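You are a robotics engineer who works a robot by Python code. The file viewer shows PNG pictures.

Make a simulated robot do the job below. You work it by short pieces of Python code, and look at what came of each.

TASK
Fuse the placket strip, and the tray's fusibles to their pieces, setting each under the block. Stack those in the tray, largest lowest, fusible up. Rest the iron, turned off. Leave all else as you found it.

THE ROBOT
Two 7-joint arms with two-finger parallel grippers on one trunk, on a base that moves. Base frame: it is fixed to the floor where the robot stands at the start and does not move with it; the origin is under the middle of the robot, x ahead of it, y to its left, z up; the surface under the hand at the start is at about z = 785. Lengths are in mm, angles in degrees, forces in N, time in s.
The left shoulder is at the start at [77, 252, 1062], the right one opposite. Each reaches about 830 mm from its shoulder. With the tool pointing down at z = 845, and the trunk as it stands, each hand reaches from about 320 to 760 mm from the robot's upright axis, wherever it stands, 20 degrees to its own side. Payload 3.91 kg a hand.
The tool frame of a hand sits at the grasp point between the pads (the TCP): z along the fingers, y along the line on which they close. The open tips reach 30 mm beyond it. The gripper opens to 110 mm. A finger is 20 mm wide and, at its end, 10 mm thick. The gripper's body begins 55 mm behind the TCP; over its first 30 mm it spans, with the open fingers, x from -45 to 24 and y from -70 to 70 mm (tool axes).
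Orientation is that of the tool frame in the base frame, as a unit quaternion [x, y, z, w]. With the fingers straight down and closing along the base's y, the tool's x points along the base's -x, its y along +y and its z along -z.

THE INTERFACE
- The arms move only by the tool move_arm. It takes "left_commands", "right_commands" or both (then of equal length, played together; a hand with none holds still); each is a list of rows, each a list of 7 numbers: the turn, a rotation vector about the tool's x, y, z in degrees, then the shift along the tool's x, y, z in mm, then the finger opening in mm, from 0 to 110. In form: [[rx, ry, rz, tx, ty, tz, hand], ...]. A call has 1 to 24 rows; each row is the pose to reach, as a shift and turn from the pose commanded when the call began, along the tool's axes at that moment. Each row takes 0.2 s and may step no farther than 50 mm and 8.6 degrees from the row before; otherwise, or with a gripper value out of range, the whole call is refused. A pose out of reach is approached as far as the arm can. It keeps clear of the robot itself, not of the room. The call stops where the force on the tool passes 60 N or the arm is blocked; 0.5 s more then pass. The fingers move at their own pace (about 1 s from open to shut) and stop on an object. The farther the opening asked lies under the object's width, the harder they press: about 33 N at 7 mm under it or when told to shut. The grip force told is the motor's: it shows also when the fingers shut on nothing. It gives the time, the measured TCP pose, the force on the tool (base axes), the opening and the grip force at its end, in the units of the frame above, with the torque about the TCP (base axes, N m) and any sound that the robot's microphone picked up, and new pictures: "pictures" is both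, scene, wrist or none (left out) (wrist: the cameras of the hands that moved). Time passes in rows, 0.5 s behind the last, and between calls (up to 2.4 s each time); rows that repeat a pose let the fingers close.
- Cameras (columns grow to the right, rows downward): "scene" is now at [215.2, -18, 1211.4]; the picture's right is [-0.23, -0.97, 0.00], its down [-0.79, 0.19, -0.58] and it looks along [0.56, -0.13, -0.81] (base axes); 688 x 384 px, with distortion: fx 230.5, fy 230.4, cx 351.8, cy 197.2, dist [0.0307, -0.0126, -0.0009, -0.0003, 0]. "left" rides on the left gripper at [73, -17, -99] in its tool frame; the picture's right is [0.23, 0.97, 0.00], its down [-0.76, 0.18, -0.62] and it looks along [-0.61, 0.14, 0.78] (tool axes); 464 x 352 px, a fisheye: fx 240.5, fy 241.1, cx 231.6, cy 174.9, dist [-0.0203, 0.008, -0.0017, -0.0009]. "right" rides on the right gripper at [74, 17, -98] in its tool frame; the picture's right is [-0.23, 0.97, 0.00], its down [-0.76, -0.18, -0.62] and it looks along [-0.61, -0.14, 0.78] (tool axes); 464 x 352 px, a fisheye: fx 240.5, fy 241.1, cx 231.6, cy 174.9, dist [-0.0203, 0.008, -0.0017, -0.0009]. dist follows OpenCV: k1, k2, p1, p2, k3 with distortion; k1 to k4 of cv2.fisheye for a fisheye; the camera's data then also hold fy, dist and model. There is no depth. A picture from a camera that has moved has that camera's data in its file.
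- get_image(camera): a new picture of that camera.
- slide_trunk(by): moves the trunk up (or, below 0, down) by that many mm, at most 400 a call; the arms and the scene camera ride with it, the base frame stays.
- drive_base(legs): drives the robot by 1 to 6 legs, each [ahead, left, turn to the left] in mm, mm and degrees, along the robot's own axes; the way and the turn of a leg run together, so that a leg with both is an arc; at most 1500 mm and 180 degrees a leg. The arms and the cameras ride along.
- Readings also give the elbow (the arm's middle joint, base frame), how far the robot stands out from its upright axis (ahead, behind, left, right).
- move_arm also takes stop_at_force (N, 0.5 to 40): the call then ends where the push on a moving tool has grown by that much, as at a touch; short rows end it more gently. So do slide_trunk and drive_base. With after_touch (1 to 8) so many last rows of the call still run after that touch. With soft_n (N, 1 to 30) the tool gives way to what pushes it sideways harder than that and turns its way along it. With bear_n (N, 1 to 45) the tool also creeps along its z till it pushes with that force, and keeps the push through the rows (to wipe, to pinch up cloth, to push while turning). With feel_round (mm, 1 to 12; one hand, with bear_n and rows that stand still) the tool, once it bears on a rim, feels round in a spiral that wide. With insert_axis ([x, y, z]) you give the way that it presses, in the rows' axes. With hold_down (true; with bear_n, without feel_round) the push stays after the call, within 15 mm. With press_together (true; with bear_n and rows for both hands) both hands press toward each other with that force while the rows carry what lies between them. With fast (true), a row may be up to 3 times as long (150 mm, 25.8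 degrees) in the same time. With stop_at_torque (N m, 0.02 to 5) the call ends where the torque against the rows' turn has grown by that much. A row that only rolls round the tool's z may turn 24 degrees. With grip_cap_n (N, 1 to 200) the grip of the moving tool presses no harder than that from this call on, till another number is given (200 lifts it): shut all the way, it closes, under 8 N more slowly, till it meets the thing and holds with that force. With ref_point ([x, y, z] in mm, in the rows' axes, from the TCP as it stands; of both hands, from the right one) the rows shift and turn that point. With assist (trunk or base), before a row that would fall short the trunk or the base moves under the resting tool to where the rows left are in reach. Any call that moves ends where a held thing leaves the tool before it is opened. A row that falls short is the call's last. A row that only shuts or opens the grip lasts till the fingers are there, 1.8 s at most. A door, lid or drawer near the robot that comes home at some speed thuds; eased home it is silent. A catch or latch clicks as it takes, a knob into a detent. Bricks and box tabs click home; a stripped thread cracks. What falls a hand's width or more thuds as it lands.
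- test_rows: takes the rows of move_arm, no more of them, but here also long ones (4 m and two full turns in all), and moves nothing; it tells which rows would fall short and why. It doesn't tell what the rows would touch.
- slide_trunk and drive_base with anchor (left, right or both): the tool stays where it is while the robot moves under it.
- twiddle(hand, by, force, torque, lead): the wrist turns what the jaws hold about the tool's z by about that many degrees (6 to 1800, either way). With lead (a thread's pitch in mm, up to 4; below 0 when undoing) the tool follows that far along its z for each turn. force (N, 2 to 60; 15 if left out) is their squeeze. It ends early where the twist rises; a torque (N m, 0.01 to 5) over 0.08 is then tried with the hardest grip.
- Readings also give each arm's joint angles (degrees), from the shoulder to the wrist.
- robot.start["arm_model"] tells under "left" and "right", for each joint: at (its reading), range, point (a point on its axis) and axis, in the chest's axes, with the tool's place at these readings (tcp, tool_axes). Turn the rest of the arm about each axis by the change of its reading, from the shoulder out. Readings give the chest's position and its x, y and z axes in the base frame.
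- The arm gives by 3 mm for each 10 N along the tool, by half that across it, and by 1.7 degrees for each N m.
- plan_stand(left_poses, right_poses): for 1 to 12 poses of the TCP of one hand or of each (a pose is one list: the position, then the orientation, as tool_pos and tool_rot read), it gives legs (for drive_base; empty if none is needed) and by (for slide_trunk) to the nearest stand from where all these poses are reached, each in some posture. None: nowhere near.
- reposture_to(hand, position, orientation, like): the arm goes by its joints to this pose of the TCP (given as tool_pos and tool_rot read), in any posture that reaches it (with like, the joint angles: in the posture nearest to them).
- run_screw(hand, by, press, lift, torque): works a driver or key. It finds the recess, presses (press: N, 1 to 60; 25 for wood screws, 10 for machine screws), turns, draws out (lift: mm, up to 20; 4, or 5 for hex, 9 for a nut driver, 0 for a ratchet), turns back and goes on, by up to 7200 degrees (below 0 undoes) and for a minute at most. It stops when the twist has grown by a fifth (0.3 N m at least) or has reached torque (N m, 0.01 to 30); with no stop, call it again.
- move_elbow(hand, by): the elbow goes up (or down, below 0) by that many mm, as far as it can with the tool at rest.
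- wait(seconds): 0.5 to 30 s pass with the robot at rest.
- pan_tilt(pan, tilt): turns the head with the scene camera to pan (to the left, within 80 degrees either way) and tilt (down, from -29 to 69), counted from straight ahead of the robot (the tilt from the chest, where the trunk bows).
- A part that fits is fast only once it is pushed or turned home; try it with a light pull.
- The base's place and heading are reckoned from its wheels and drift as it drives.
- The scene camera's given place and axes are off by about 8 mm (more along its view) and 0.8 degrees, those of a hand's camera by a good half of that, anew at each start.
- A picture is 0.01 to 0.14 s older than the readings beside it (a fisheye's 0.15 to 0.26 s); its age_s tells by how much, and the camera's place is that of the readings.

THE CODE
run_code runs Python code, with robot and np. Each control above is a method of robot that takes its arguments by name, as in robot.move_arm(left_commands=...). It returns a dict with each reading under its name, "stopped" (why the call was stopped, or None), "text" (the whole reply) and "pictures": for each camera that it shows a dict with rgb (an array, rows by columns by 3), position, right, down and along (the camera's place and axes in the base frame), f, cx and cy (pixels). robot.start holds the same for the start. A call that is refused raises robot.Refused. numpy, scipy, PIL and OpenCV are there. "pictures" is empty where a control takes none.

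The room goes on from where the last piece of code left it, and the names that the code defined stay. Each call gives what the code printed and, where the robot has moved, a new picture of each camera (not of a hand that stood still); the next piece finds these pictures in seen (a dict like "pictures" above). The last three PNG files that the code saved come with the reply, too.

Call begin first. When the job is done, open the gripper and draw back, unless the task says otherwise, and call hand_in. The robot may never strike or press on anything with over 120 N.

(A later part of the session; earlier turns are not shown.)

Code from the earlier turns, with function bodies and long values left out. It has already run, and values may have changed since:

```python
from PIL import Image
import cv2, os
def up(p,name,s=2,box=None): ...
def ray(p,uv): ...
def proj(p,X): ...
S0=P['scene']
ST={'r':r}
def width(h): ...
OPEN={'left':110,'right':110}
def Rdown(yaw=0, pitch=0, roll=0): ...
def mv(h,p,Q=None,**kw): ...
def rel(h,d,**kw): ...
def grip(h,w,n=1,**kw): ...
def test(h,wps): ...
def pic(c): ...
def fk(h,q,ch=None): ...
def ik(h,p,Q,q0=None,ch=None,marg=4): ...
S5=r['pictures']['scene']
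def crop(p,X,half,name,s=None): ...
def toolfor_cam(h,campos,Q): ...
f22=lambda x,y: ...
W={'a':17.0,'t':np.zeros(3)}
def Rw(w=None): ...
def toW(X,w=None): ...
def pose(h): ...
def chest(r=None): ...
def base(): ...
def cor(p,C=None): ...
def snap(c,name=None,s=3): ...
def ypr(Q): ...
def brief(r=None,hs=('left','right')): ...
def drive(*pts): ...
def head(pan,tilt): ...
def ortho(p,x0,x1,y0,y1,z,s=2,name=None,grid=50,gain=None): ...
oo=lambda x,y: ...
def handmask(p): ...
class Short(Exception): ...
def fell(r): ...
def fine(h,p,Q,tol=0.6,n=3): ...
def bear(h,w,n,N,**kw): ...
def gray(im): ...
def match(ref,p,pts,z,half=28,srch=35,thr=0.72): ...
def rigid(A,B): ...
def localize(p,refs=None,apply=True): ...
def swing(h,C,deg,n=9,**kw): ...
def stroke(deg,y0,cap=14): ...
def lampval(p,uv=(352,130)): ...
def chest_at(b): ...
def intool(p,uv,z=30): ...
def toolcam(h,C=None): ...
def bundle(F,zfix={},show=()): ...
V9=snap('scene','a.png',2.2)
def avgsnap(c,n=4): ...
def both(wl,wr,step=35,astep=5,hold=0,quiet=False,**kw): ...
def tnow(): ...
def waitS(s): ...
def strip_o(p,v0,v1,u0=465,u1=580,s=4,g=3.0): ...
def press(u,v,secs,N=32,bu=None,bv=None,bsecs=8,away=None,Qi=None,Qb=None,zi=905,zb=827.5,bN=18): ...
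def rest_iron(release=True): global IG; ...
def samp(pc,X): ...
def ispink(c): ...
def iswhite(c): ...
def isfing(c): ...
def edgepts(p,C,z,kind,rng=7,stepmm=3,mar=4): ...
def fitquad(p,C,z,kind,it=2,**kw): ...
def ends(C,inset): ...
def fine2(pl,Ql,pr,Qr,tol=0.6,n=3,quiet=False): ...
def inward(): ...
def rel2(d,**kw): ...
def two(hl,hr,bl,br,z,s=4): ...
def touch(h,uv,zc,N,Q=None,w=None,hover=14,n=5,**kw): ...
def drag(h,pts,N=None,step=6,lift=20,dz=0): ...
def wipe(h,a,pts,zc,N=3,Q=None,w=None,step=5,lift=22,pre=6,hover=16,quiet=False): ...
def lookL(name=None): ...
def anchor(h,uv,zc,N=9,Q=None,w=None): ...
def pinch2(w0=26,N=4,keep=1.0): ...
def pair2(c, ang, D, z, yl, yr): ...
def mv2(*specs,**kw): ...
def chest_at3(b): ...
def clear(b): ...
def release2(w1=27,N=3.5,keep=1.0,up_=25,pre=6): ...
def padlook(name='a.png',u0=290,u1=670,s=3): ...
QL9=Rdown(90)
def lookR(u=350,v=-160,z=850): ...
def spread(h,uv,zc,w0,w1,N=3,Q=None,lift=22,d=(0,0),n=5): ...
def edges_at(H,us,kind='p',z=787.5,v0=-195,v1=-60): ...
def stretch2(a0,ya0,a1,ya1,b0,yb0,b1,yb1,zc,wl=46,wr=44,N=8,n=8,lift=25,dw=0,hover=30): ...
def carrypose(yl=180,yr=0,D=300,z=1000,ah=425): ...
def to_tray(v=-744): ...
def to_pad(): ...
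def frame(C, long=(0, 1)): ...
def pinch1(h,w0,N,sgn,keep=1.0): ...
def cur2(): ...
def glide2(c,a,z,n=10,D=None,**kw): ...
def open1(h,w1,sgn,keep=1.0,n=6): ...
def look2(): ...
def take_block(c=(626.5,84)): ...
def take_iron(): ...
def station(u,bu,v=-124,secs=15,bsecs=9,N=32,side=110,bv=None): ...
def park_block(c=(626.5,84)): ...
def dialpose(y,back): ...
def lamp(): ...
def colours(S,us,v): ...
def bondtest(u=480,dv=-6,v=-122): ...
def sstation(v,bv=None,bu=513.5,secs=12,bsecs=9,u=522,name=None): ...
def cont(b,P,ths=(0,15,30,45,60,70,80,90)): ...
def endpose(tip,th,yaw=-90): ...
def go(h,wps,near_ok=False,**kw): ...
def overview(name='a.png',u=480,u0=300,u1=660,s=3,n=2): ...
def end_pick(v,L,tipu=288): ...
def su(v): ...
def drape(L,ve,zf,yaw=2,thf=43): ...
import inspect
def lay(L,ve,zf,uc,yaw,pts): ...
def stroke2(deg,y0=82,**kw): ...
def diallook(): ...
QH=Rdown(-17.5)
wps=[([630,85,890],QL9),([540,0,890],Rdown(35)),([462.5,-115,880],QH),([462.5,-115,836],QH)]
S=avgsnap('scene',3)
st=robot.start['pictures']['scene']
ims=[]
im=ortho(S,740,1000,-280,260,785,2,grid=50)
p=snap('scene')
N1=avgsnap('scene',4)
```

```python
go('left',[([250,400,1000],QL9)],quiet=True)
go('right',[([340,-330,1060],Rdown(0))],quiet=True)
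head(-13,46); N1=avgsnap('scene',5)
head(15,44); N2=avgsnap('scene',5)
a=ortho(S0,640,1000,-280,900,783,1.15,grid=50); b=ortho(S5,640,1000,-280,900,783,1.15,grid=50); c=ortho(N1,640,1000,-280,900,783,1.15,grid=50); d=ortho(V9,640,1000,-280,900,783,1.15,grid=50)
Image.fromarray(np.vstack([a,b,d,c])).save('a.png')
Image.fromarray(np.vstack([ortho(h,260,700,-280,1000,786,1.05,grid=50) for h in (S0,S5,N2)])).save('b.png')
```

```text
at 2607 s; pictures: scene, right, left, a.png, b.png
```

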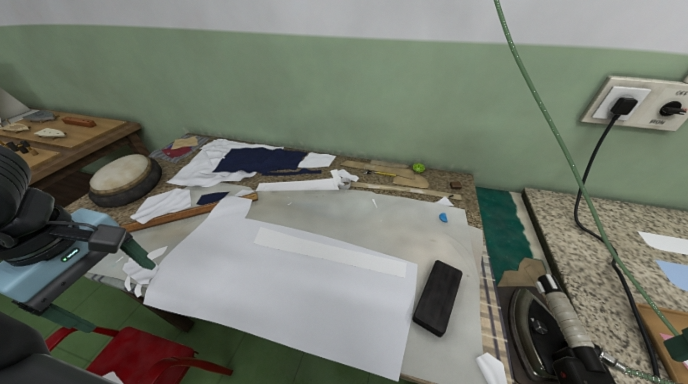

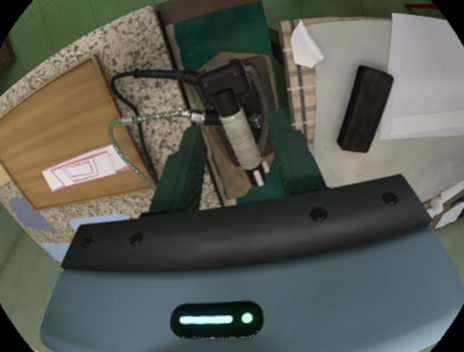

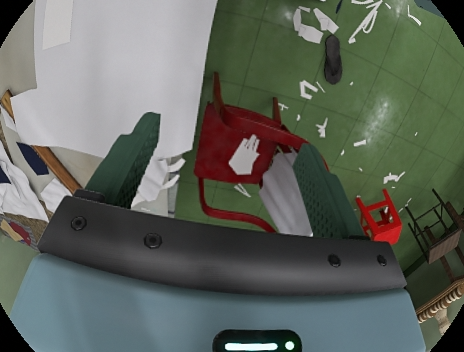

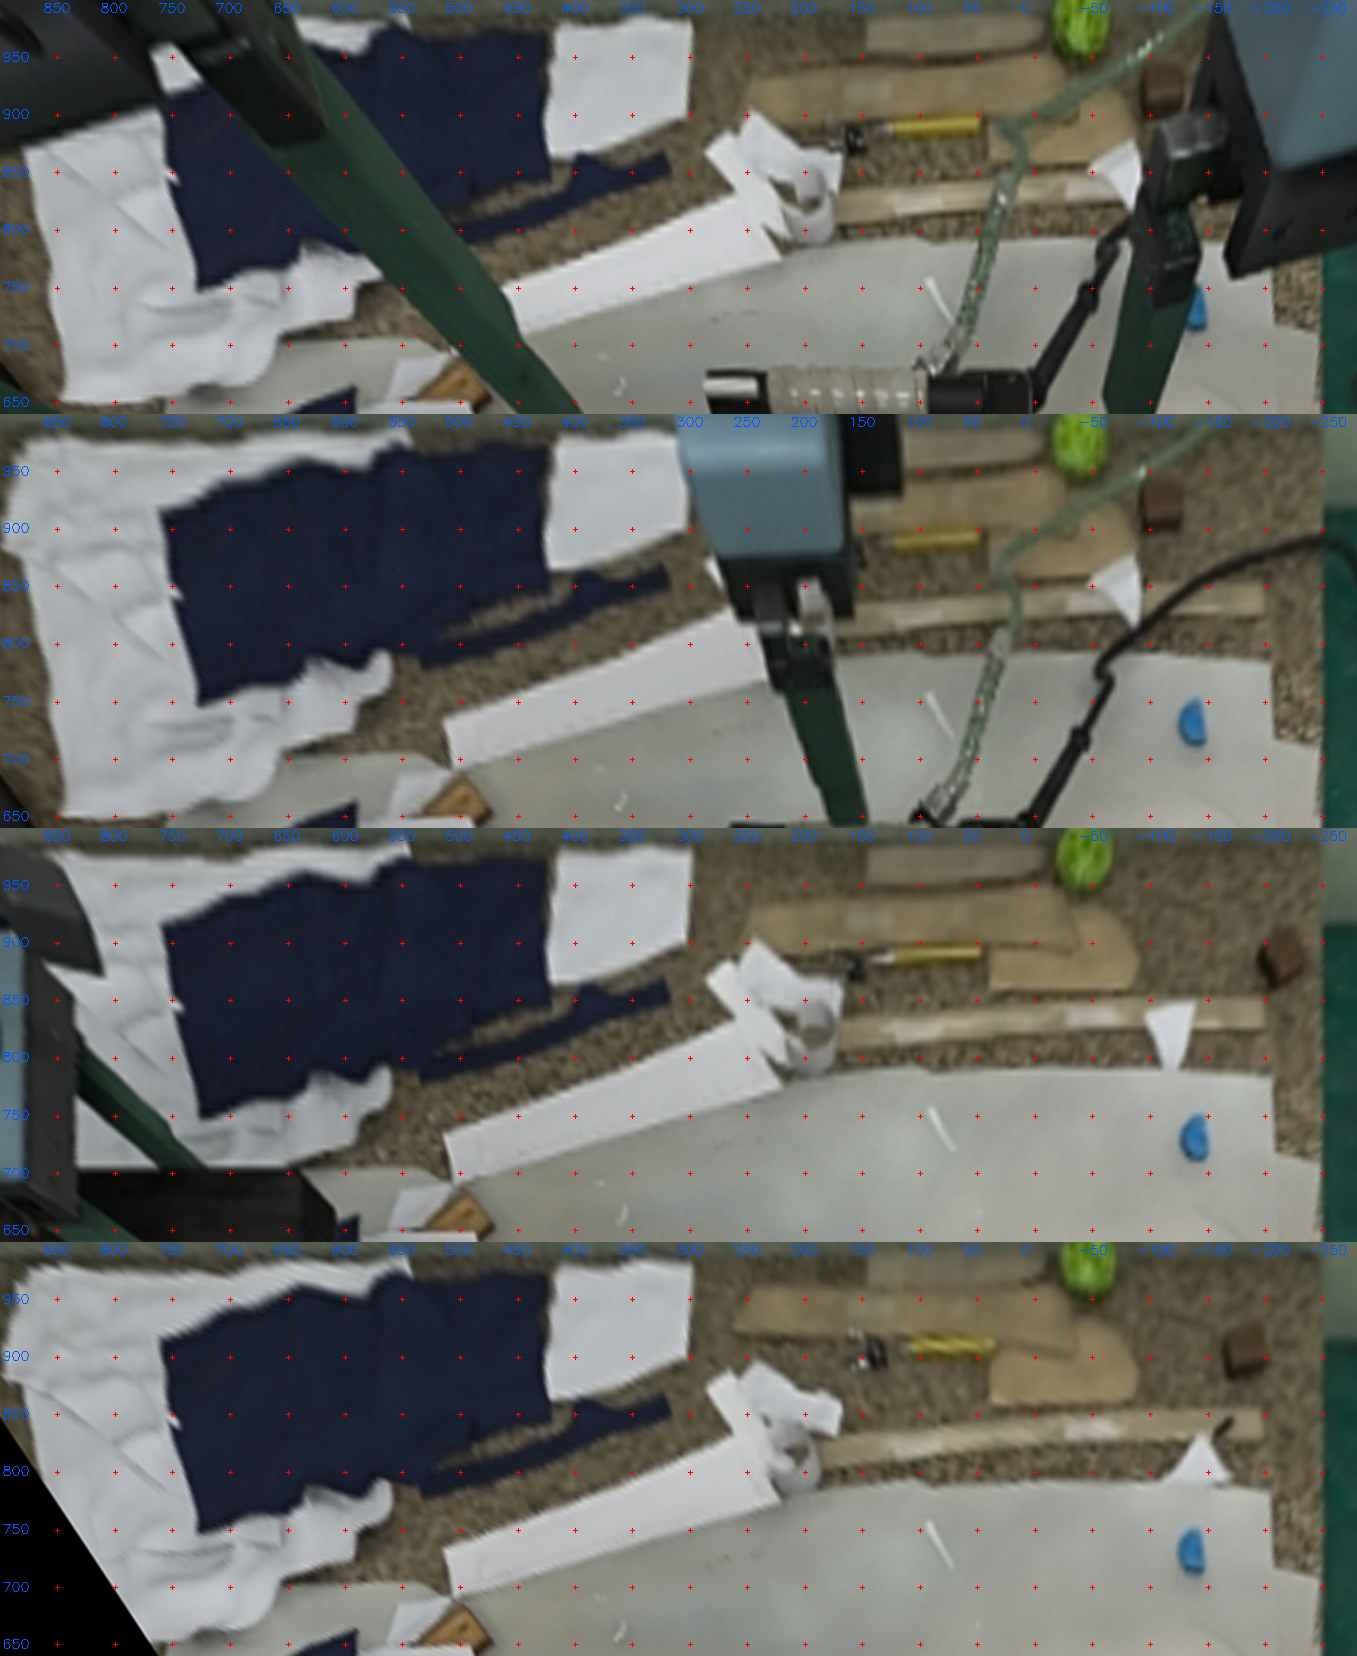

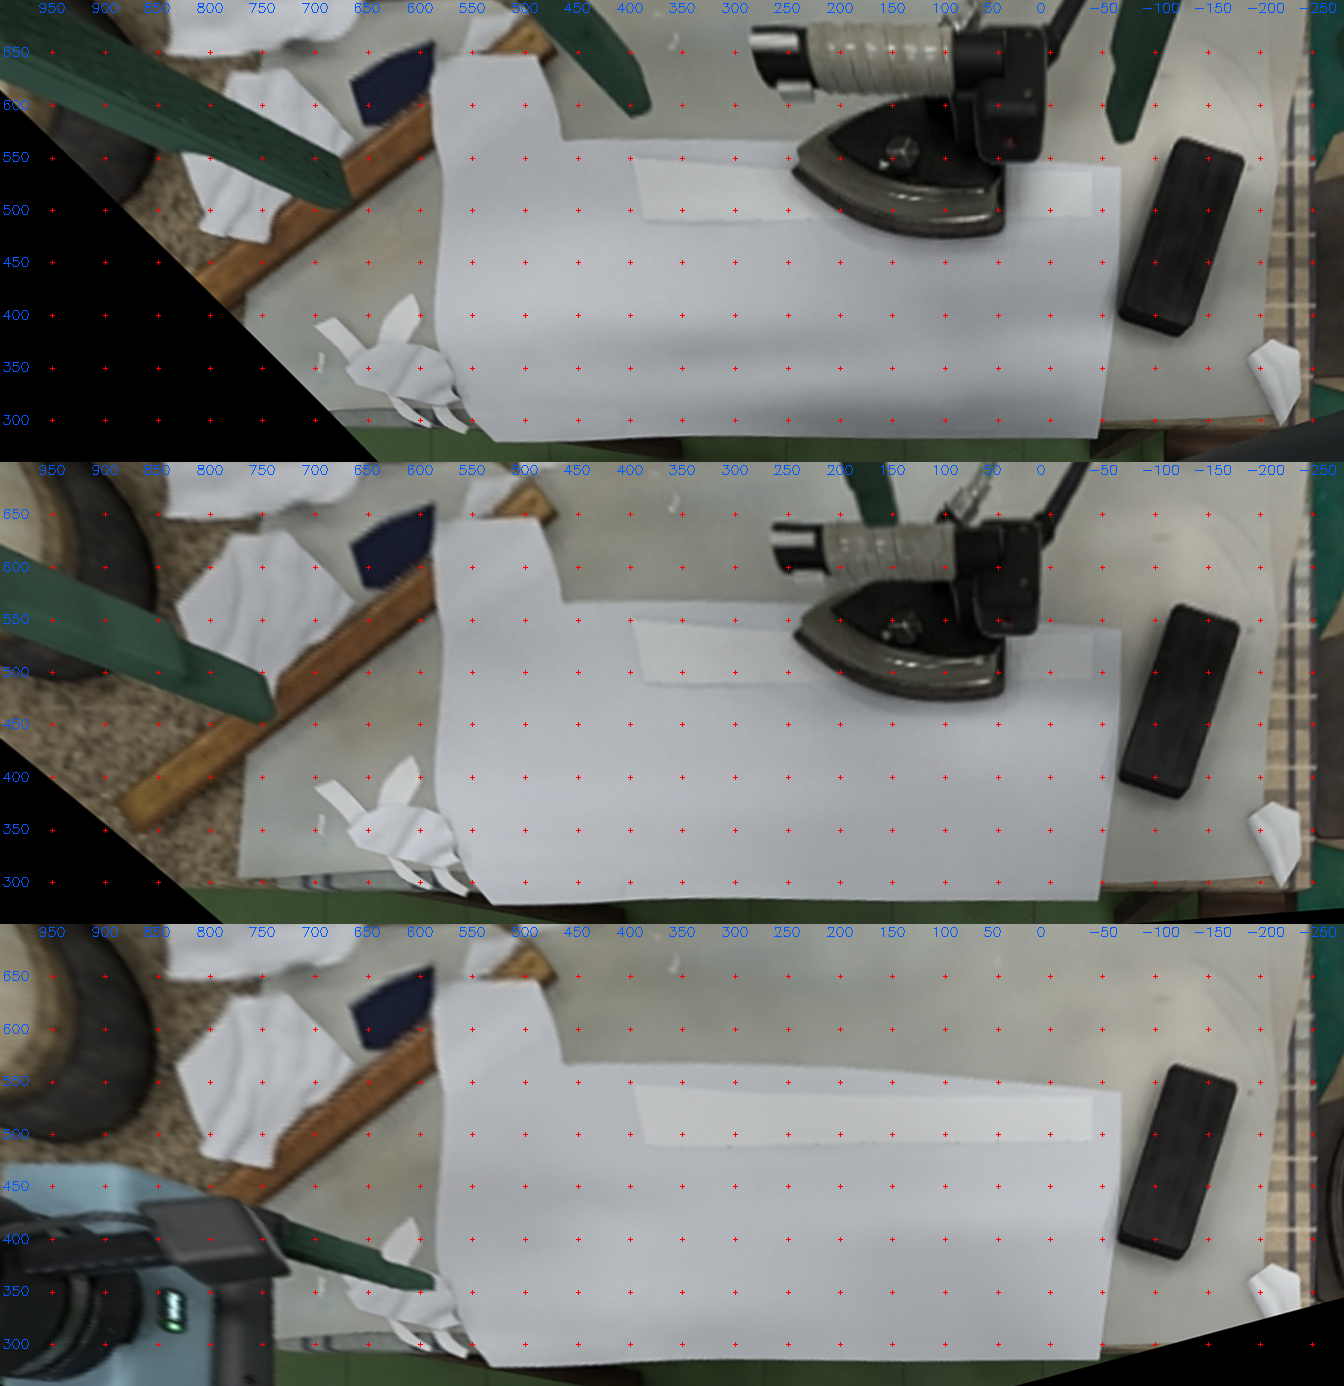

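```python
ims=[]
for k in ['S0','S1','S2','S3','S5','S6','L0','R0','R1','L1','R2','R3','R4','R5','R6','R7','R8','A','B']:
    d=globals()[k]
    try:
        uv=proj(cor(d),np.array([[850,-110,785.]]))[0]; ok=0<uv[0]<d['rgb'].shape[1] and 0<uv[1]<d['rgb'].shape[0]
    except Exception as e: ok=False; uv=e
    print(k,d.get('cam'),np.round(d['position']),uv,ok)
    if ok:
        im=ortho(d,780,960,-230,-20,783,2,grid=50); cv2.putText(im,k,(180,340),0,0.8,(255,0,0),2); ims.append(im)
while len(ims)%3: ims.append(ims[0]*0)
Image.fromarray(np.vstack([np.hstack(ims[i:i+3]) for i in range(0,len(ims),3)])).save('a.png')
```

```text
S0 scene [ 215.  -18. 1211.] [414.7 113.4] True
S1 scene [ 190.  -73. 1225.] [244.3 170.4] True
S2 scene [ 131.  -72. 1350.] [226.1 178.9] True
S3 scene [ 180.  -51. 1387.] [340.4 270.9] True
S5 scene [ 178.  -20. 1353.] [401.3 182.7] True
S6 scene [ 181.  -20. 1352.] [401.6 182.5] True
L0 left [ 340.  110. 1163.] [ 31.2 182.4] True
R0 right [ 313. -177. 1112.] [205.5 248.2] True
R1 right [ 324. -582. 1189.] [461.7   4.5] True
L1 left [ 342.  110. 1284.] [ 52.4 156.5] True
R2 right [ 566.   19. 1139.] [402.5 153.3] True
R3 right [ 413. -272. 1101.] [455.    1.9] True
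R4 right [ 232. -393. 1071.] [365.3 220.9] True
R5 right [ 502. -459. 1081.] [ 106.2 -123.1] False
R6 right [ 584.   36. 1060.] [422.9 178.9] True
R7 right [588.  30. 998.] [439.4 198.1] True
R8 right [ 588.   30. 1027.] [432.5 186.9] True
A left [ 484. -129.  968.] [-34.1  -7.7] False
B left [ 484. -130.  966.] [-35.   -6.3] False
at 2607 s; pictures: none, as the robot has not moved
```

```python
Image.open('a.png').save('b.png')
print(Image.open('a.png').size)
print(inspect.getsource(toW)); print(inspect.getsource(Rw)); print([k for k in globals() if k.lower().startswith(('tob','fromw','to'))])
r=ST['r']; print(r['text'][-500:])
```

```text
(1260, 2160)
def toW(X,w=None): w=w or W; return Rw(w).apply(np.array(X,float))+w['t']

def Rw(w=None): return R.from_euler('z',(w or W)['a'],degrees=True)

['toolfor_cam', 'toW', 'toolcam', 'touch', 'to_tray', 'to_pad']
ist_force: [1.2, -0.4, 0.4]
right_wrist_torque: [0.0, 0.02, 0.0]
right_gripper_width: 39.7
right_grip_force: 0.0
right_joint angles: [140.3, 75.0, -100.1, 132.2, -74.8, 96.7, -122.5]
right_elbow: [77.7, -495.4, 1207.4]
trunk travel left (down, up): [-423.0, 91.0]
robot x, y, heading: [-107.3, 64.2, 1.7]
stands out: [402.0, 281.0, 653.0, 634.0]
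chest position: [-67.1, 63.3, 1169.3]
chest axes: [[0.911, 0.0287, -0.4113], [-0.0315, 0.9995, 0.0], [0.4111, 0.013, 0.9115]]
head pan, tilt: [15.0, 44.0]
at 2607 s; pictures: none, as the robot has not moved
```

View a.png

```text
The path a.png is not an absolute path, it should start with `/`. Maybe you meant /a.png?
```

```python
import os; print(os.getcwd())
Image.fromarray(np.vstack([np.hstack(ims[i:i+3]) for i in (0,3)])).save('m1.png')
Image.fromarray(np.vstack([np.hstack(ims[i:i+3]) for i in (6,9,12)])).save('m2.png')
```

```text
/workdir/runs/start0
at 2607 s; pictures: m1.png, m2.png
```

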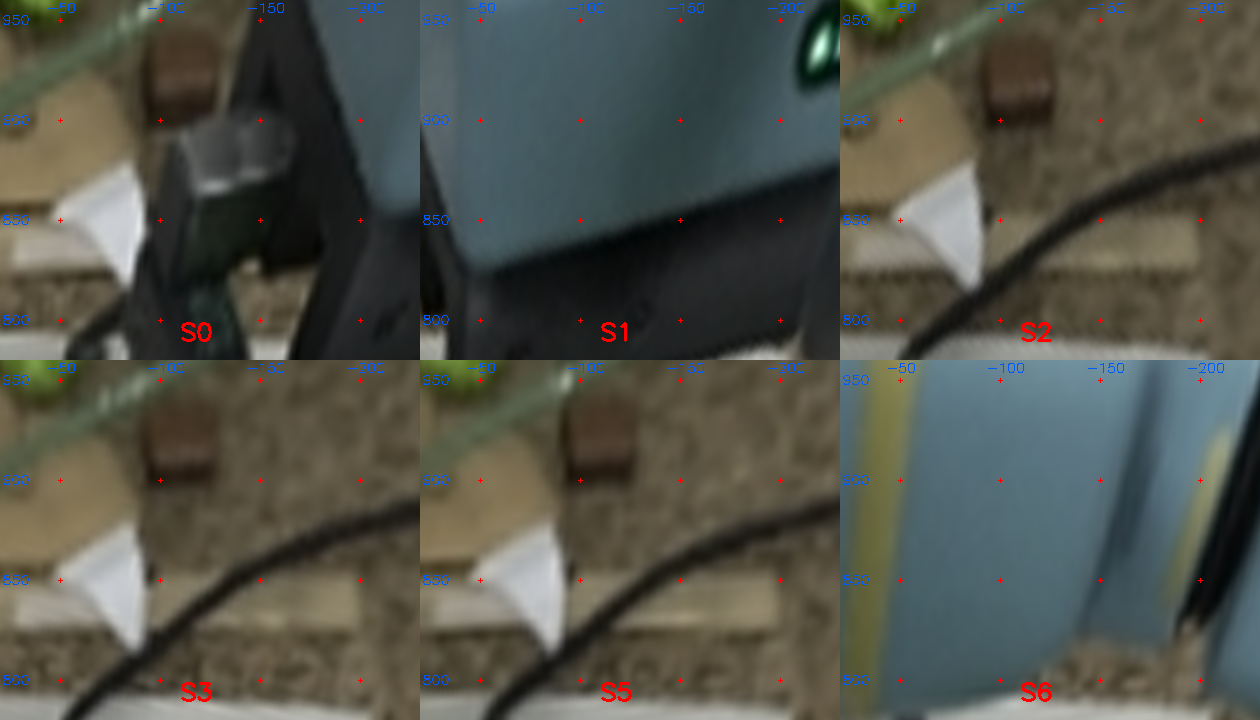

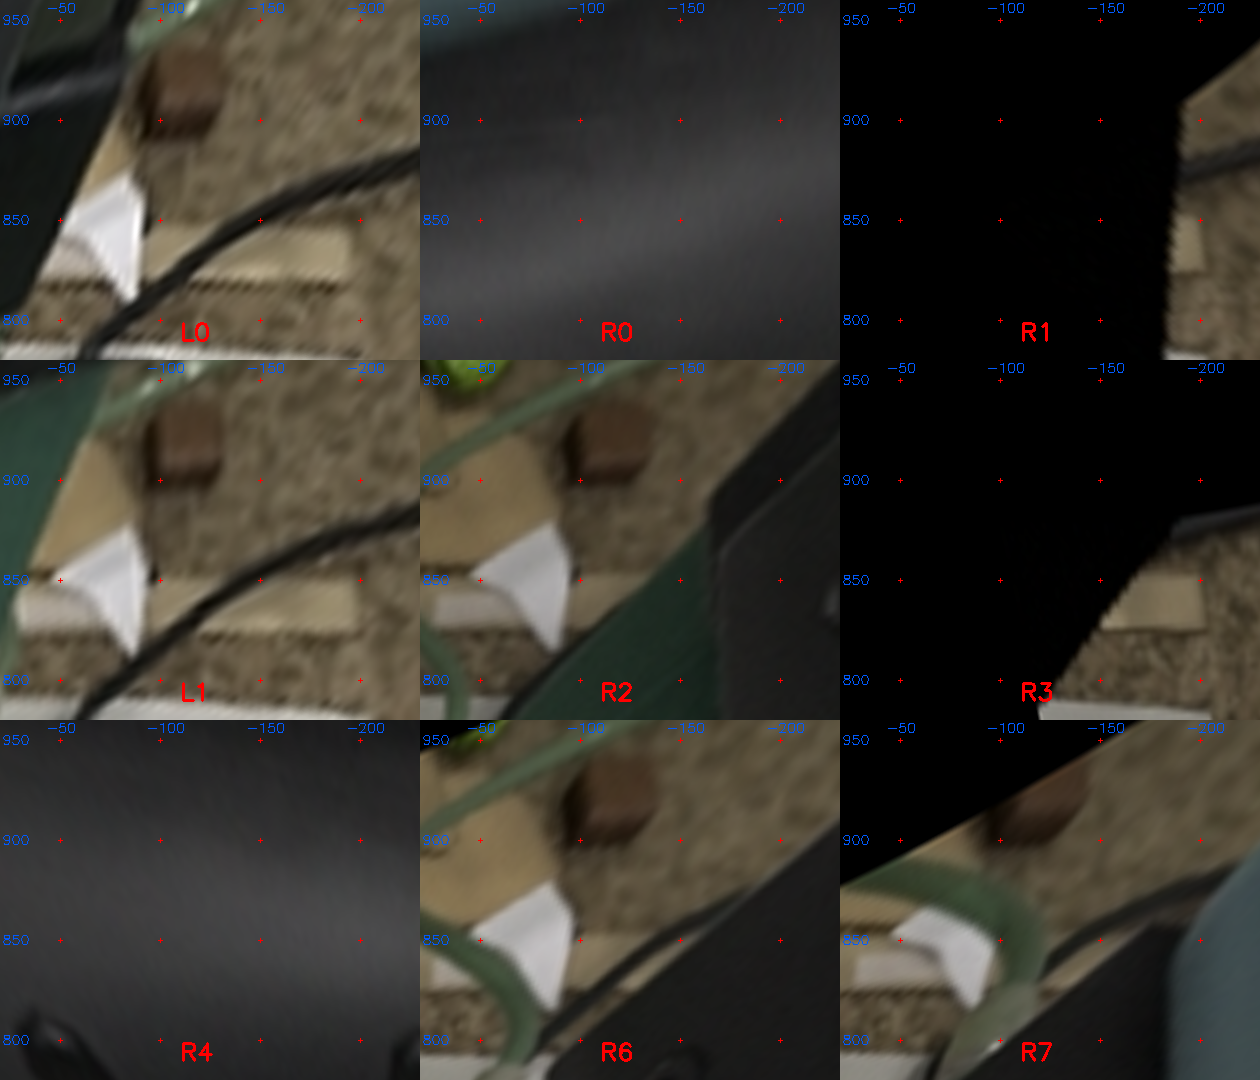

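```python
def toB(X): return Rw().inv().apply(np.array(X,float)-W['t'])
def pB(p,Q): return [float(x) for x in np.r_[toB(p),(Rw().inv()*Q).as_quat()]]
def tipP(tip,Q,d=30): return np.array(tip,float)-Q.apply([0,0,d]),Q
for pit in (0,20,35,50):
    P=[pB(*tipP(t,Rdown(0,pit))) for t in [(915,-110,783),(900,-182,783),(900,-150,830)]]
    print(pit,robot.plan_stand(right_poses=P))
print(ST['r']['text'][-260:]); print(robot.start['text'][-900:])
```

```text
0 {'stopped': None, 'text': 'legs: [[300.0, 150.0, 0.0], [0.0, 0.0, 15.0]]\nby: 0.0', 'legs': [[300.0, 150.0, 0.0], [0.0, 0.0, 15.0]], 'by': 0.0, 'pictures': {}}
20 {'stopped': None, 'text': 'legs: [[300.0, 150.0, 0.0]]\nby: 0.0', 'legs': [[300.0, 150.0, 0.0]], 'by': 0.0, 'pictures': {}}
35 {'stopped': None, 'text': 'legs: [[225.0, 150.0, 0.0]]\nby: -100.0', 'legs': [[225.0, 150.0, 0.0]], 'by': -100.0, 'pictures': {}}
50 {'stopped': None, 'text': 'legs: [[150.0, 75.0, 0.0]]\nby: -200.0', 'legs': [[150.0, 75.0, 0.0]], 'by': -200.0, 'pictures': {}}
wn, up): [-423.0, 91.0]
robot x, y, heading: [-107.3, 64.2, 1.7]
stands out: [402.0, 281.0, 653.0, 634.0]
chest position: [-67.1, 63.3, 1169.3]
chest axes: [[0.911, 0.0287, -0.4113], [-0.0315, 0.9995, 0.0], [0.4111, 0.013, 0.9115]]
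head pan, tilt: [15.0, 44.0]
time_s: 0.0
left_tool_pos: [412.7, 126.1, 1064.8]
left_tool_rot: [-0.001, 1.0, 0.001, 0.0]
left_wrist_force: [-0.6, 0.0, -0.5]
left_wrist_torque: [-0.01, 0.0, -0.03]
left_gripper_width: 109.9
left_grip_force: 0.0
left_joint angles: [135.5, 32.7, -70.2, 112.2, -68.4, 109.9, -94.7]
left_elbow: [361.3, 408.2, 1139.3]
right_tool_pos: [385.4, -195.2, 1012.6]
right_tool_rot: [0.0, 1.0, 0.001, 0.0]
right_wrist_force: [0.2, 0.8, -0.2]
right_wrist_torque: [0.0, 0.02, -0.01]
right_gripper_width: 110.2
right_grip_force: 0.1
right_joint angles: [122.6, 45.6, -62.1, 126.1, -72.2, 112.1, -95.9]
right_elbow: [329.1, -469.2, 1079.8]
trunk travel left (down, up): [-325.0, 189.0]
robot x, y, heading: [0.3, -2.1, -0.0]
stands out: [463.0, 311.0, 479.0, 546.0]
chest position: [60.4, 0.5, 1073.1]
chest axes: [[0.8457, 0.0, -0.5337], [0.0, 1.0, 0.0], [0.5337, 0.0, 0.8457]]
head pan, tilt: [-13.3, 54.6]
at 2607 s; pictures: scene
```

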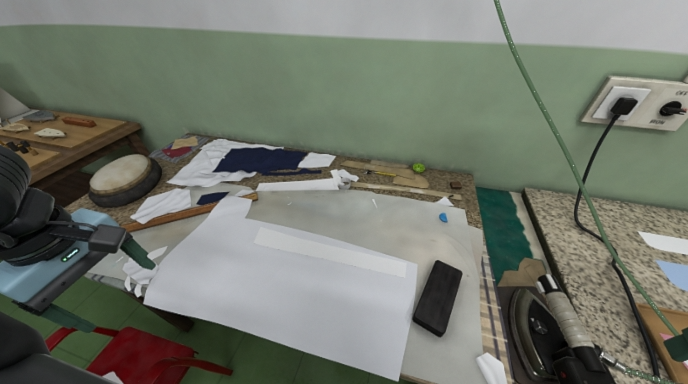

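```python
Q=Rdown(90,-62)
wps=[([220,450,980],Rdown(90,-20)),([190,440,900],Q)]
test('left',wps)
go('left',wps,hold=2)
LB=avgsnap('left',3)
def side(p,v,u0,u1,z0,z1,s=1.0):
    p=cor(p); us=u0+np.arange(int((u1-u0)*s))/s; zs=z1-np.arange(int((z1-z0)*s))/s
    Z,U=np.meshgrid(zs,us,indexing='ij'); uv=proj(p,np.stack([U.ravel(),np.full(U.size,v),Z.ravel()],1)).astype(np.float32)
    im=cv2.remap(np.ascontiguousarray(p['rgb']).astype(np.uint8),uv[:,0].reshape(U.shape),uv[:,1].reshape(U.shape),cv2.INTER_CUBIC)
    for u in range(int(np.ceil(u0/100))*100,u1,100):
        cv2.putText(im,str(u),(int((u-u0)*s)-10,12),0,0.45,(0,90,255),1)
        for z in range(int(np.ceil(z0/100))*100,z1,100):
            cv2.drawMarker(im,(int((u-u0)*s),int((z1-z)*s)),(255,0,0),cv2.MARKER_CROSS,7,1)
            if u-u0<100: cv2.putText(im,str(z),(2,int((z1-z)*s)),0,0.45,(0,90,255),1)
    return im
Image.fromarray(side(LB,110,-350,550,0,1150,0.9)).save('a.png'); up(LB,'b.png',2)
```

```text
every row is in reach
t 2609.6 stop: - | base [-12.9  -1.9  -0.2] trunk 91.0
  left [190.2 439.7 898.3] ypr [ 90.3 -62.   -0.4] F [-0.3  0.1  0. ] T [-0.02, 0.01, -0.01] w 87.7 g 0.0 J [104, 113, -116, 108, -33, 76, -124]
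at 2610 s; pictures: scene, left, a.png, b.png
```

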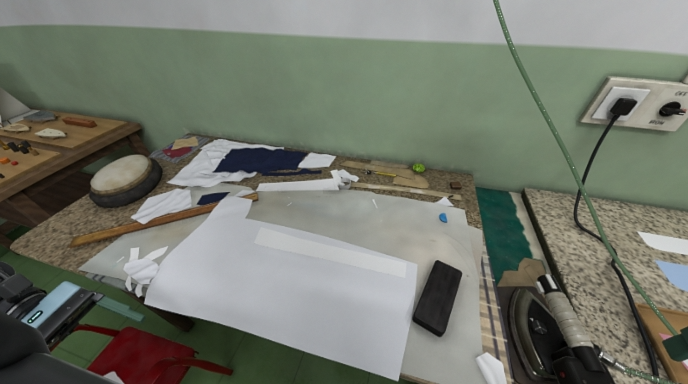

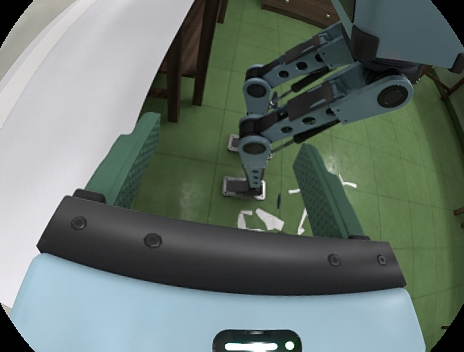

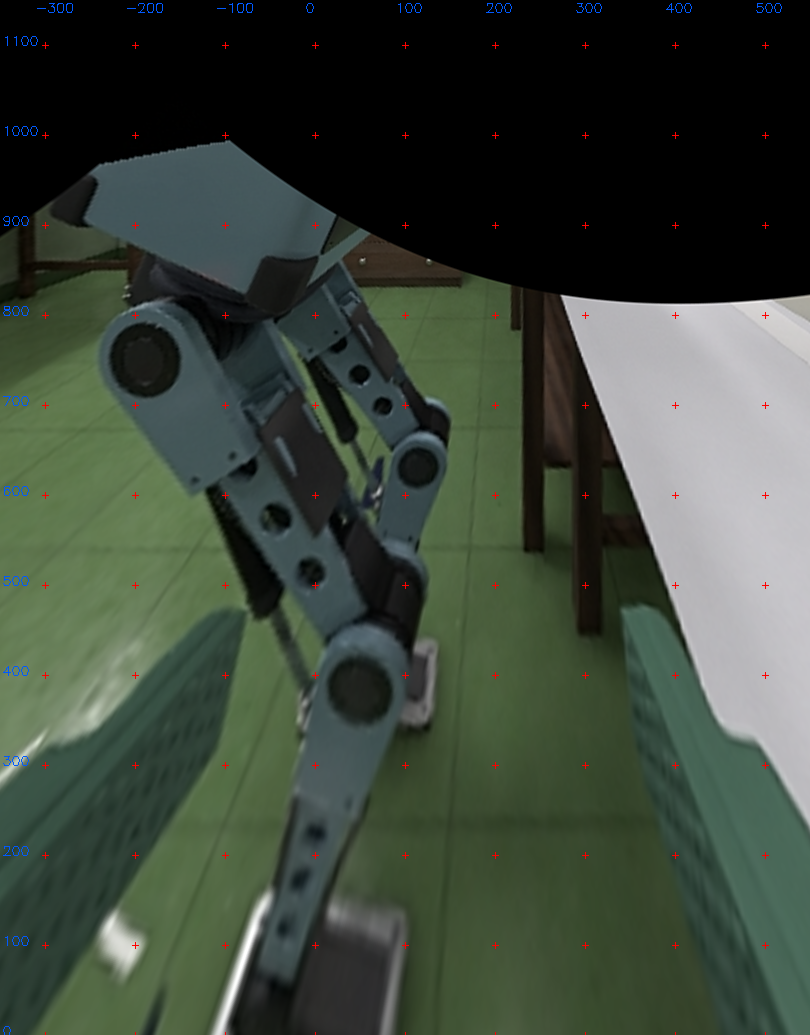

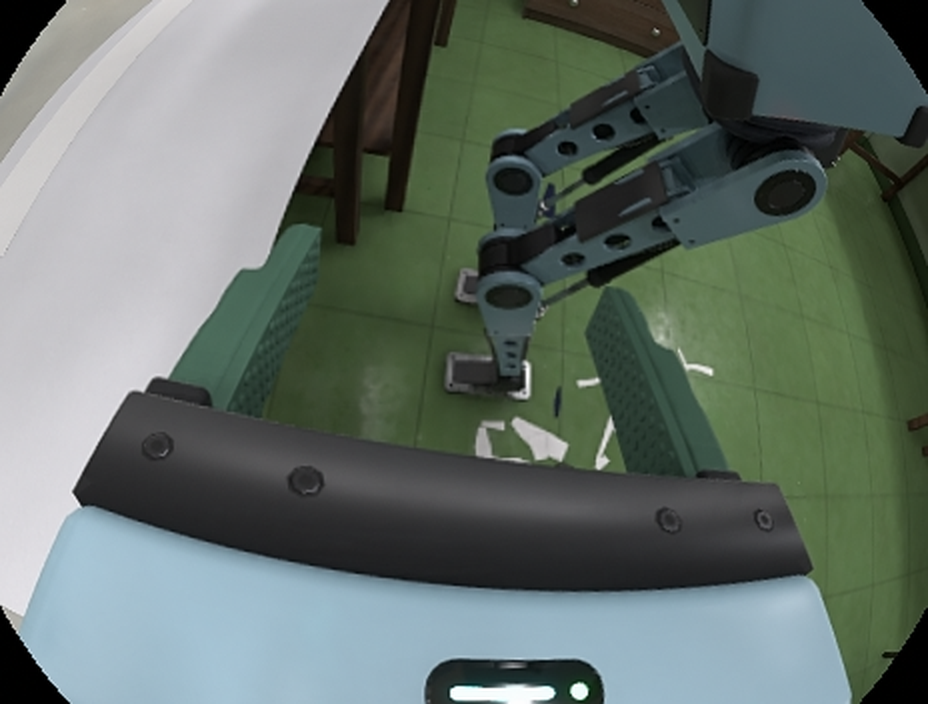

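```python
go('left',[([220,450,980],Rdown(90,-20)),([300,380,1020],Rdown(45,10))],quiet=True)
wps=[([420,330,1080],Rdown(0,45)),([480,280,1130],Rdown(-35,75))]
test('left',wps); go('left',wps,hold=2,quiet=True)
HA=avgsnap('left',3)
head(-22,22); HB_=avgsnap('scene',3)
up(HA,'a.png',2); up(HB_,'b.png',2)
```

```text
left hand would fall short: row 1 (row 1: joint 4 at its end (1 is at the shoulder); short by 122.0 mm and 48.0 degrees; another posture of the arm reaches the last pose; with assist the robot looks for a place from which the rows are in reach)
t 2613.3 stop: - | base [-12.8  -1.9  -0.2] trunk 91.0
  left [ 314.7  373.6 1025.7] ypr [40.  13.5 -1. ] F [0.1 0.3 0.6] T [0.01, 0.01, -0.04] w 87.7 g 0.0 J [97, 90, -61, 144, -94, 97, -87]
  * left hand out of reach, approached as far as the arm can row 2 (row 2: joint 4 at its end (1 is at the shoulder); short by 15.0 mm and 6.0 degrees)
Traceback (most recent call last):
  File "code227", line 3, in <module>
    test('left',wps); go('left',wps,hold=2,quiet=True)
                      ~~^^^^^^^^^^^^^^^^^^^^^^^^^^^^^^
  File "code152", line 12, in go
    return _go0(h,wps,**kw)
  File "code41", line 18, in go
    if fell(r) and not ok and np.linalg.norm(pose(h)[0]-ch[-1][0])>6: brief(r,(h,)); raise Short(str(fell(r)))
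                                                                                     ^^^^^^^^^^^^^^^^^^^^^^^^^
Short: ['left hand out of reach, approached as far as the arm can: row 2 (row 2: joint 4 at its end (1 is at the shoulder); short by 15.0 mm and 6.0 degrees)']
at 2613 s; pictures: scene, left
```

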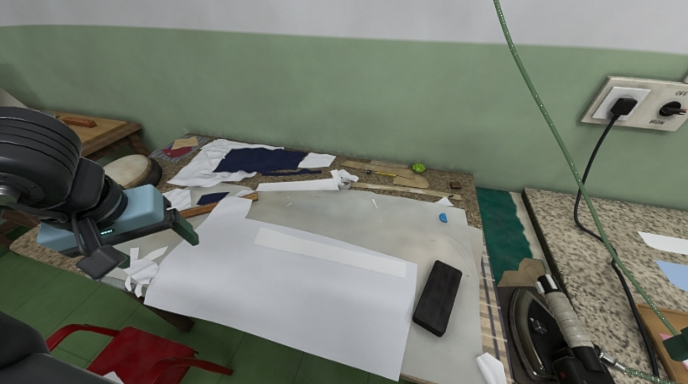

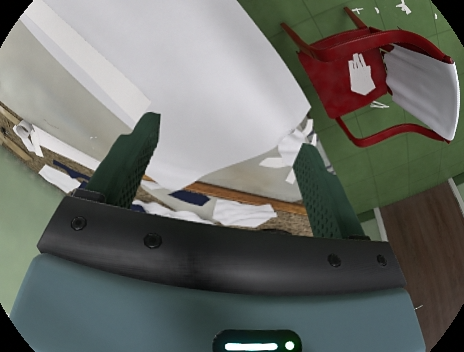

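```python
wps=[([480,380,1020],Rdown(20,15)),([620,330,1050],Rdown(-15,50)),([660,280,1100],Rdown(-40,72))]
r=test('left',wps)
if 'every row' in r['text']:
    go('left',wps,hold=2,quiet=True)
    HA=avgsnap('left',3)
    head(-22,22); HB_=avgsnap('scene',3)
    up(HA,'a.png',2); up(HB_,'b.png',2)
```

```text
left hand would fall short: row 3 (row 3: joint 7 at its end (1 is at the shoulder); short by 33.0 mm and 13.0 degrees; another posture of the arm reaches the last pose; with assist the robot looks for a place from which the rows are in reach)
at 2613 s; pictures: scene
```

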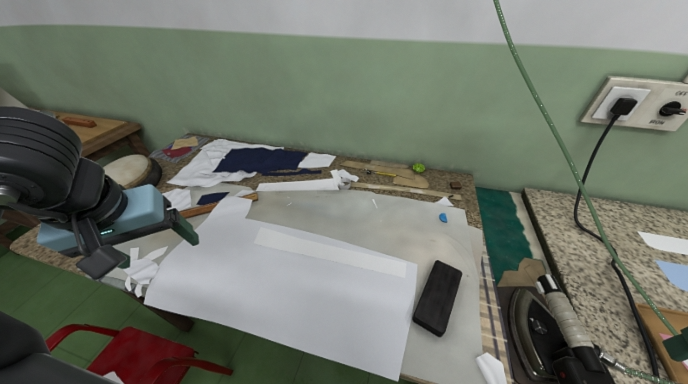

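```python
wps=[([460,380,1020],Rdown(90,0)),([600,330,1050],Rdown(135,-45)),([650,280,1150],Rdown(135,-92))]
r=test('left',wps)
if 'every row' in r['text']:
    go('left',wps,hold=2,quiet=True)
    HA=avgsnap('left',3)
    head(-22,22); HB_=avgsnap('scene',3)
    up(HA,'a.png',2); up(HB_,'b.png',2)
```

```text
every row is in reach
at 2621 s; pictures: scene, left, a.png, b.png
```

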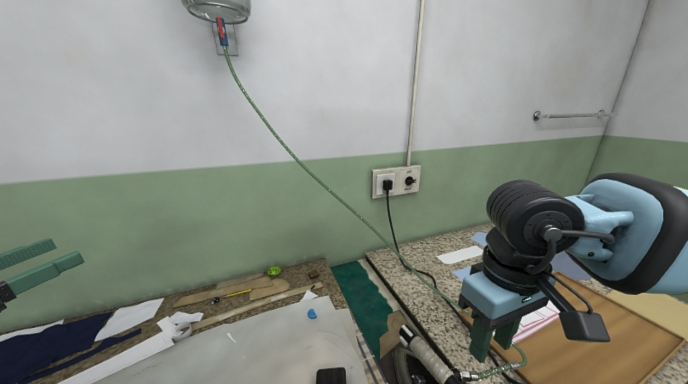

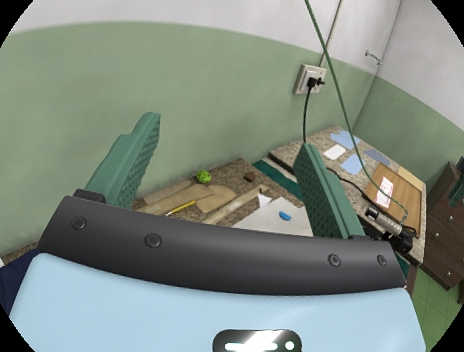

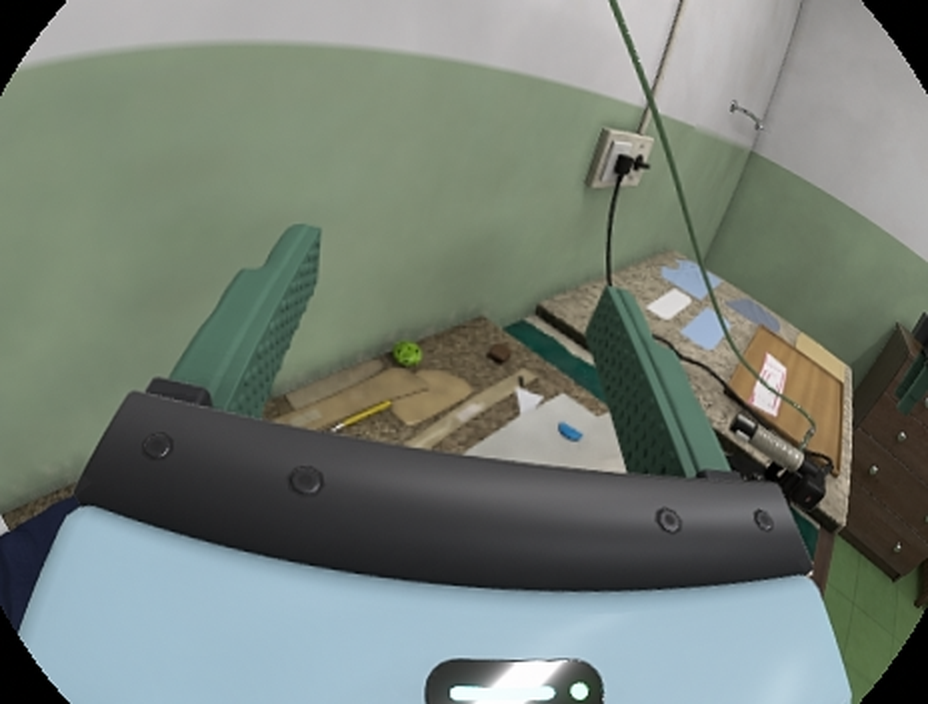

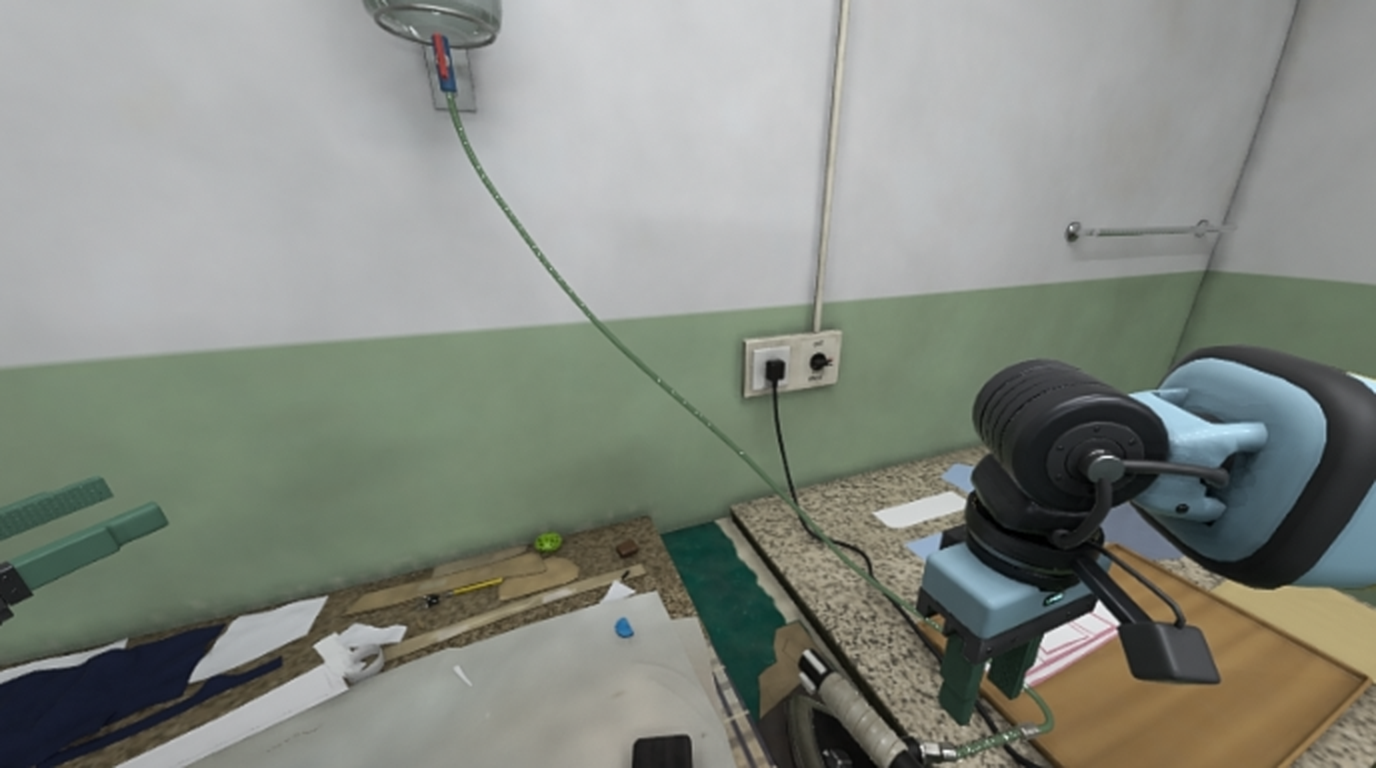

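```python
pa=np.array([(613,0),(632,50),(650,95),(668,150),(685,210),(703,272),(725,330),(750,365),(780,395),(808,420)])/2
pb=np.array([(451,95),(465,145),(497,200),(550,270),(600,325),(660,380),(740,452),(810,520),(870,580),(920,618),(1040,700)])/2
def dense(P,n=30): return np.vstack([np.linspace(P[i],P[i+1],n,endpoint=False) for i in range(len(P)-1)]+[P[-1:]])
ca,cb=cor(HA),cor(HB_)
def rr(c,uv):
    o=ray(c,uv); return o
print(rr(ca,pa[0]))
```

```text
[[ 0.5 -0.9  0.2]]
at 2621 s; pictures: none, as the robot has not moved
```

```python
RA=ray(ca,pa); RB=ray(cb,dense(pb)); oa,ob=np.array(ca['position']),np.array(cb['position']); HOSE=[]
for a in RA:
    best=None
    for b in RB:
        t=np.linalg.lstsq(np.c_[a,-b],ob-oa,rcond=None)[0]; P1,P2=oa+a*t[0],ob+b*t[1]; e=np.linalg.norm(P1-P2)
        if t.min()>100 and (best is None or e<best[0]): best=(e,(P1+P2)/2)
    HOSE.append(best[1]); print(best[1].round(),round(best[0],1))
HOSE=np.array(HOSE)
print(chest())
q0=[110,20,-100,70,-85,70,-120]
for b in [(200,130,0),(215,160,0),(215,200,0),(200,160,10)]:
  for pit,yaw in [(20,0),(35,0),(45,0),(35,-15)]:
    out=[]
    for t in [(915,-110,783),(900,-182,783)]:
        p,Q=tipP(t,Rdown(yaw,pit)); ch=chest_at3(b); q,e=ik('right',p,Q,q0,ch); pts=fk('right',q,ch)[2]
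        out.append((e,q.round().astype(int).tolist(),pts[3].round().tolist(),pts[5].round().tolist()))
    print(b,pit,yaw,out[0],out[1][0])
```

```text
[ 847.  -93. 1314.] 0.4
[ 826. -126. 1268.] 1.2
[ 803. -156. 1228.] 0.5
[ 778. -207. 1172.] 0.5
[ 747. -276. 1100.] 1.4
[ 701. -352. 1016.] 0.7
[ 632. -432.  925.] 1.2
[ 560. -472.  882.] 0.1
[ 473. -534.  842.] 1.2
[ 394. -559.  830.] 12.1
(array([  27.6,   -3.7, 1171.4]), array([[ 0.9,  0. ,  0.4],
       [-0. ,  1. , -0. ],
       [-0.4,  0. ,  0.9]]))
(200, 130, 0) 20 0 (0.0, [104, 22, -106, 50, -96, 52, -146], [572.0, -220.0, 1098.0], [840.0, -110.0, 990.0]) 0.0
(200, 130, 0) 35 0 (0.0, [103, 30, -108, 67, -124, 41, -120], [555.0, -263.0, 1095.0], [789.0, -110.0, 963.0]) 0.0
(200, 130, 0) 45 0 (0.0, [96, 33, -101, 74, -147, 41, -106], [538.0, -282.0, 1068.0], [759.0, -110.0, 939.0]) 0.0
(200, 130, 0) 35 -15 (0.0, [104, 25, -110, 65, -127, 50, -102], [566.0, -238.0, 1096.0], [793.0, -77.0, 963.0]) 0.0
(215, 160, 0) 20 0 (0.0, [105, 28, -106, 57, -98, 51, -144], [576.0, -223.0, 1103.0], [840.0, -110.0, 990.0]) 0.0
(215, 160, 0) 35 0 (0.0, [103, 35, -107, 72, -126, 41, -120], [555.0, -262.0, 1096.0], [789.0, -110.0, 963.0]) 0.0
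(215, 160, 0) 45 0 (0.0, [95, 39, -99, 78, -149, 41, -107], [535.0, -279.0, 1067.0], [759.0, -110.0, 939.0]) 0.0
(215, 160, 0) 35 -15 (0.0, [103, 31, -108, 71, -130, 50, -102], [567.0, -240.0, 1097.0], [793.0, -77.0, 963.0]) 0.0
(215, 200, 0) 20 0 (0.0, [104, 31, -105, 56, -96, 50, -150], [567.0, -202.0, 1102.0], [840.0, -110.0, 990.0]) 0.0
(215, 200, 0) 35 0 (0.0, [103, 39, -107, 71, -123, 38, -125], [544.0, -240.0, 1099.0], [789.0, -110.0, 963.0]) 0.0
(215, 200, 0) 45 0 (0.0, [94, 43, -98, 77, -146, 37, -111], [522.0, -257.0, 1070.0], [759.0, -110.0, 939.0]) 0.0
(215, 200, 0) 35 -15 (0.0, [103, 35, -108, 71, -129, 48, -106], [556.0, -221.0, 1098.0], [793.0, -77.0, 963.0]) 0.0
(200, 160, 10) 20 0 (0.0, [105, 44, -108, 68, -101, 50, -138], [590.0, -242.0, 1115.0], [840.0, -110.0, 990.0]) 0.0
(200, 160, 10) 35 0 (0.0, [101, 50, -105, 81, -130, 42, -115], [567.0, -274.0, 1102.0], [789.0, -110.0, 963.0]) 0.0
(200, 160, 10) 45 0 (0.0, [92, 53, -98, 86, -152, 42, -102], [549.0, -288.0, 1077.0], [759.0, -110.0, 939.0]) 0.0
(200, 160, 10) 35 -15 (0.0, [102, 46, -106, 80, -134, 52, -98], [581.0, -254.0, 1101.0], [793.0, -77.0, 963.0]) 0.0
at 2621 s; pictures: none, as the robot has not moved
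```

```python
go('left',[([600,330,1050],Rdown(135,-45)),([460,380,1020],QL9),([280,400,1000],QL9),([200,420,960],Rdown(90,-15))],hold=2,quiet=True)
F1=avgsnap('left',2)
go('left',[([170,430,900],Rdown(90,0,-25))],hold=2,quiet=True)
F2_=avgsnap('left',2)
Image.fromarray(np.hstack([ortho(h,-200,800,-400,900,0,0.55,grid=100) for h in (F1,F2_)])).save('a.png')
Image.fromarray(np.hstack([ortho(h,-100,600,0,900,420,0.75,grid=100) for h in (F1,F2_)])).save('b.png')
```

```text
t 2628.2 stop: - | base [-12.8  -1.8  -0.2] trunk 91.0
  left [196.6 422.7 950.6] ypr [ 90.7 -12.8  -4.1] F [-0.5  0.1  0.4] T [0.0, 0.0, 0.0] w 87.7 g 0.0 J [94, 125, -84, 144, -81, 66, -74]
  * left hand out of reach, approached as far as the arm can row 2 (row 2: joint 4 at its end (1 is at the shoulder); short by 16.0 mm and 7.0 degrees)
Traceback (most recent call last):
  File "code232", line 3, in <module>
    go('left',[([170,430,900],Rdown(90,0,-25))],hold=2,quiet=True)
    ~~^^^^^^^^^^^^^^^^^^^^^^^^^^^^^^^^^^^^^^^^^^^^^^^^^^^^^^^^^^^^
  File "code152", line 12, in go
    return _go0(h,wps,**kw)
  File "code41", line 18, in go
    if fell(r) and not ok and np.linalg.norm(pose(h)[0]-ch[-1][0])>6: brief(r,(h,)); raise Short(str(fell(r)))
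                                                                                     ^^^^^^^^^^^^^^^^^^^^^^^^^
Short: ['left hand out of reach, approached as far as the arm can: row 2 (row 2: joint 4 at its end (1 is at the shoulder); short by 16.0 mm and 7.0 degrees)']
at 2628 s; pictures: scene, left
```

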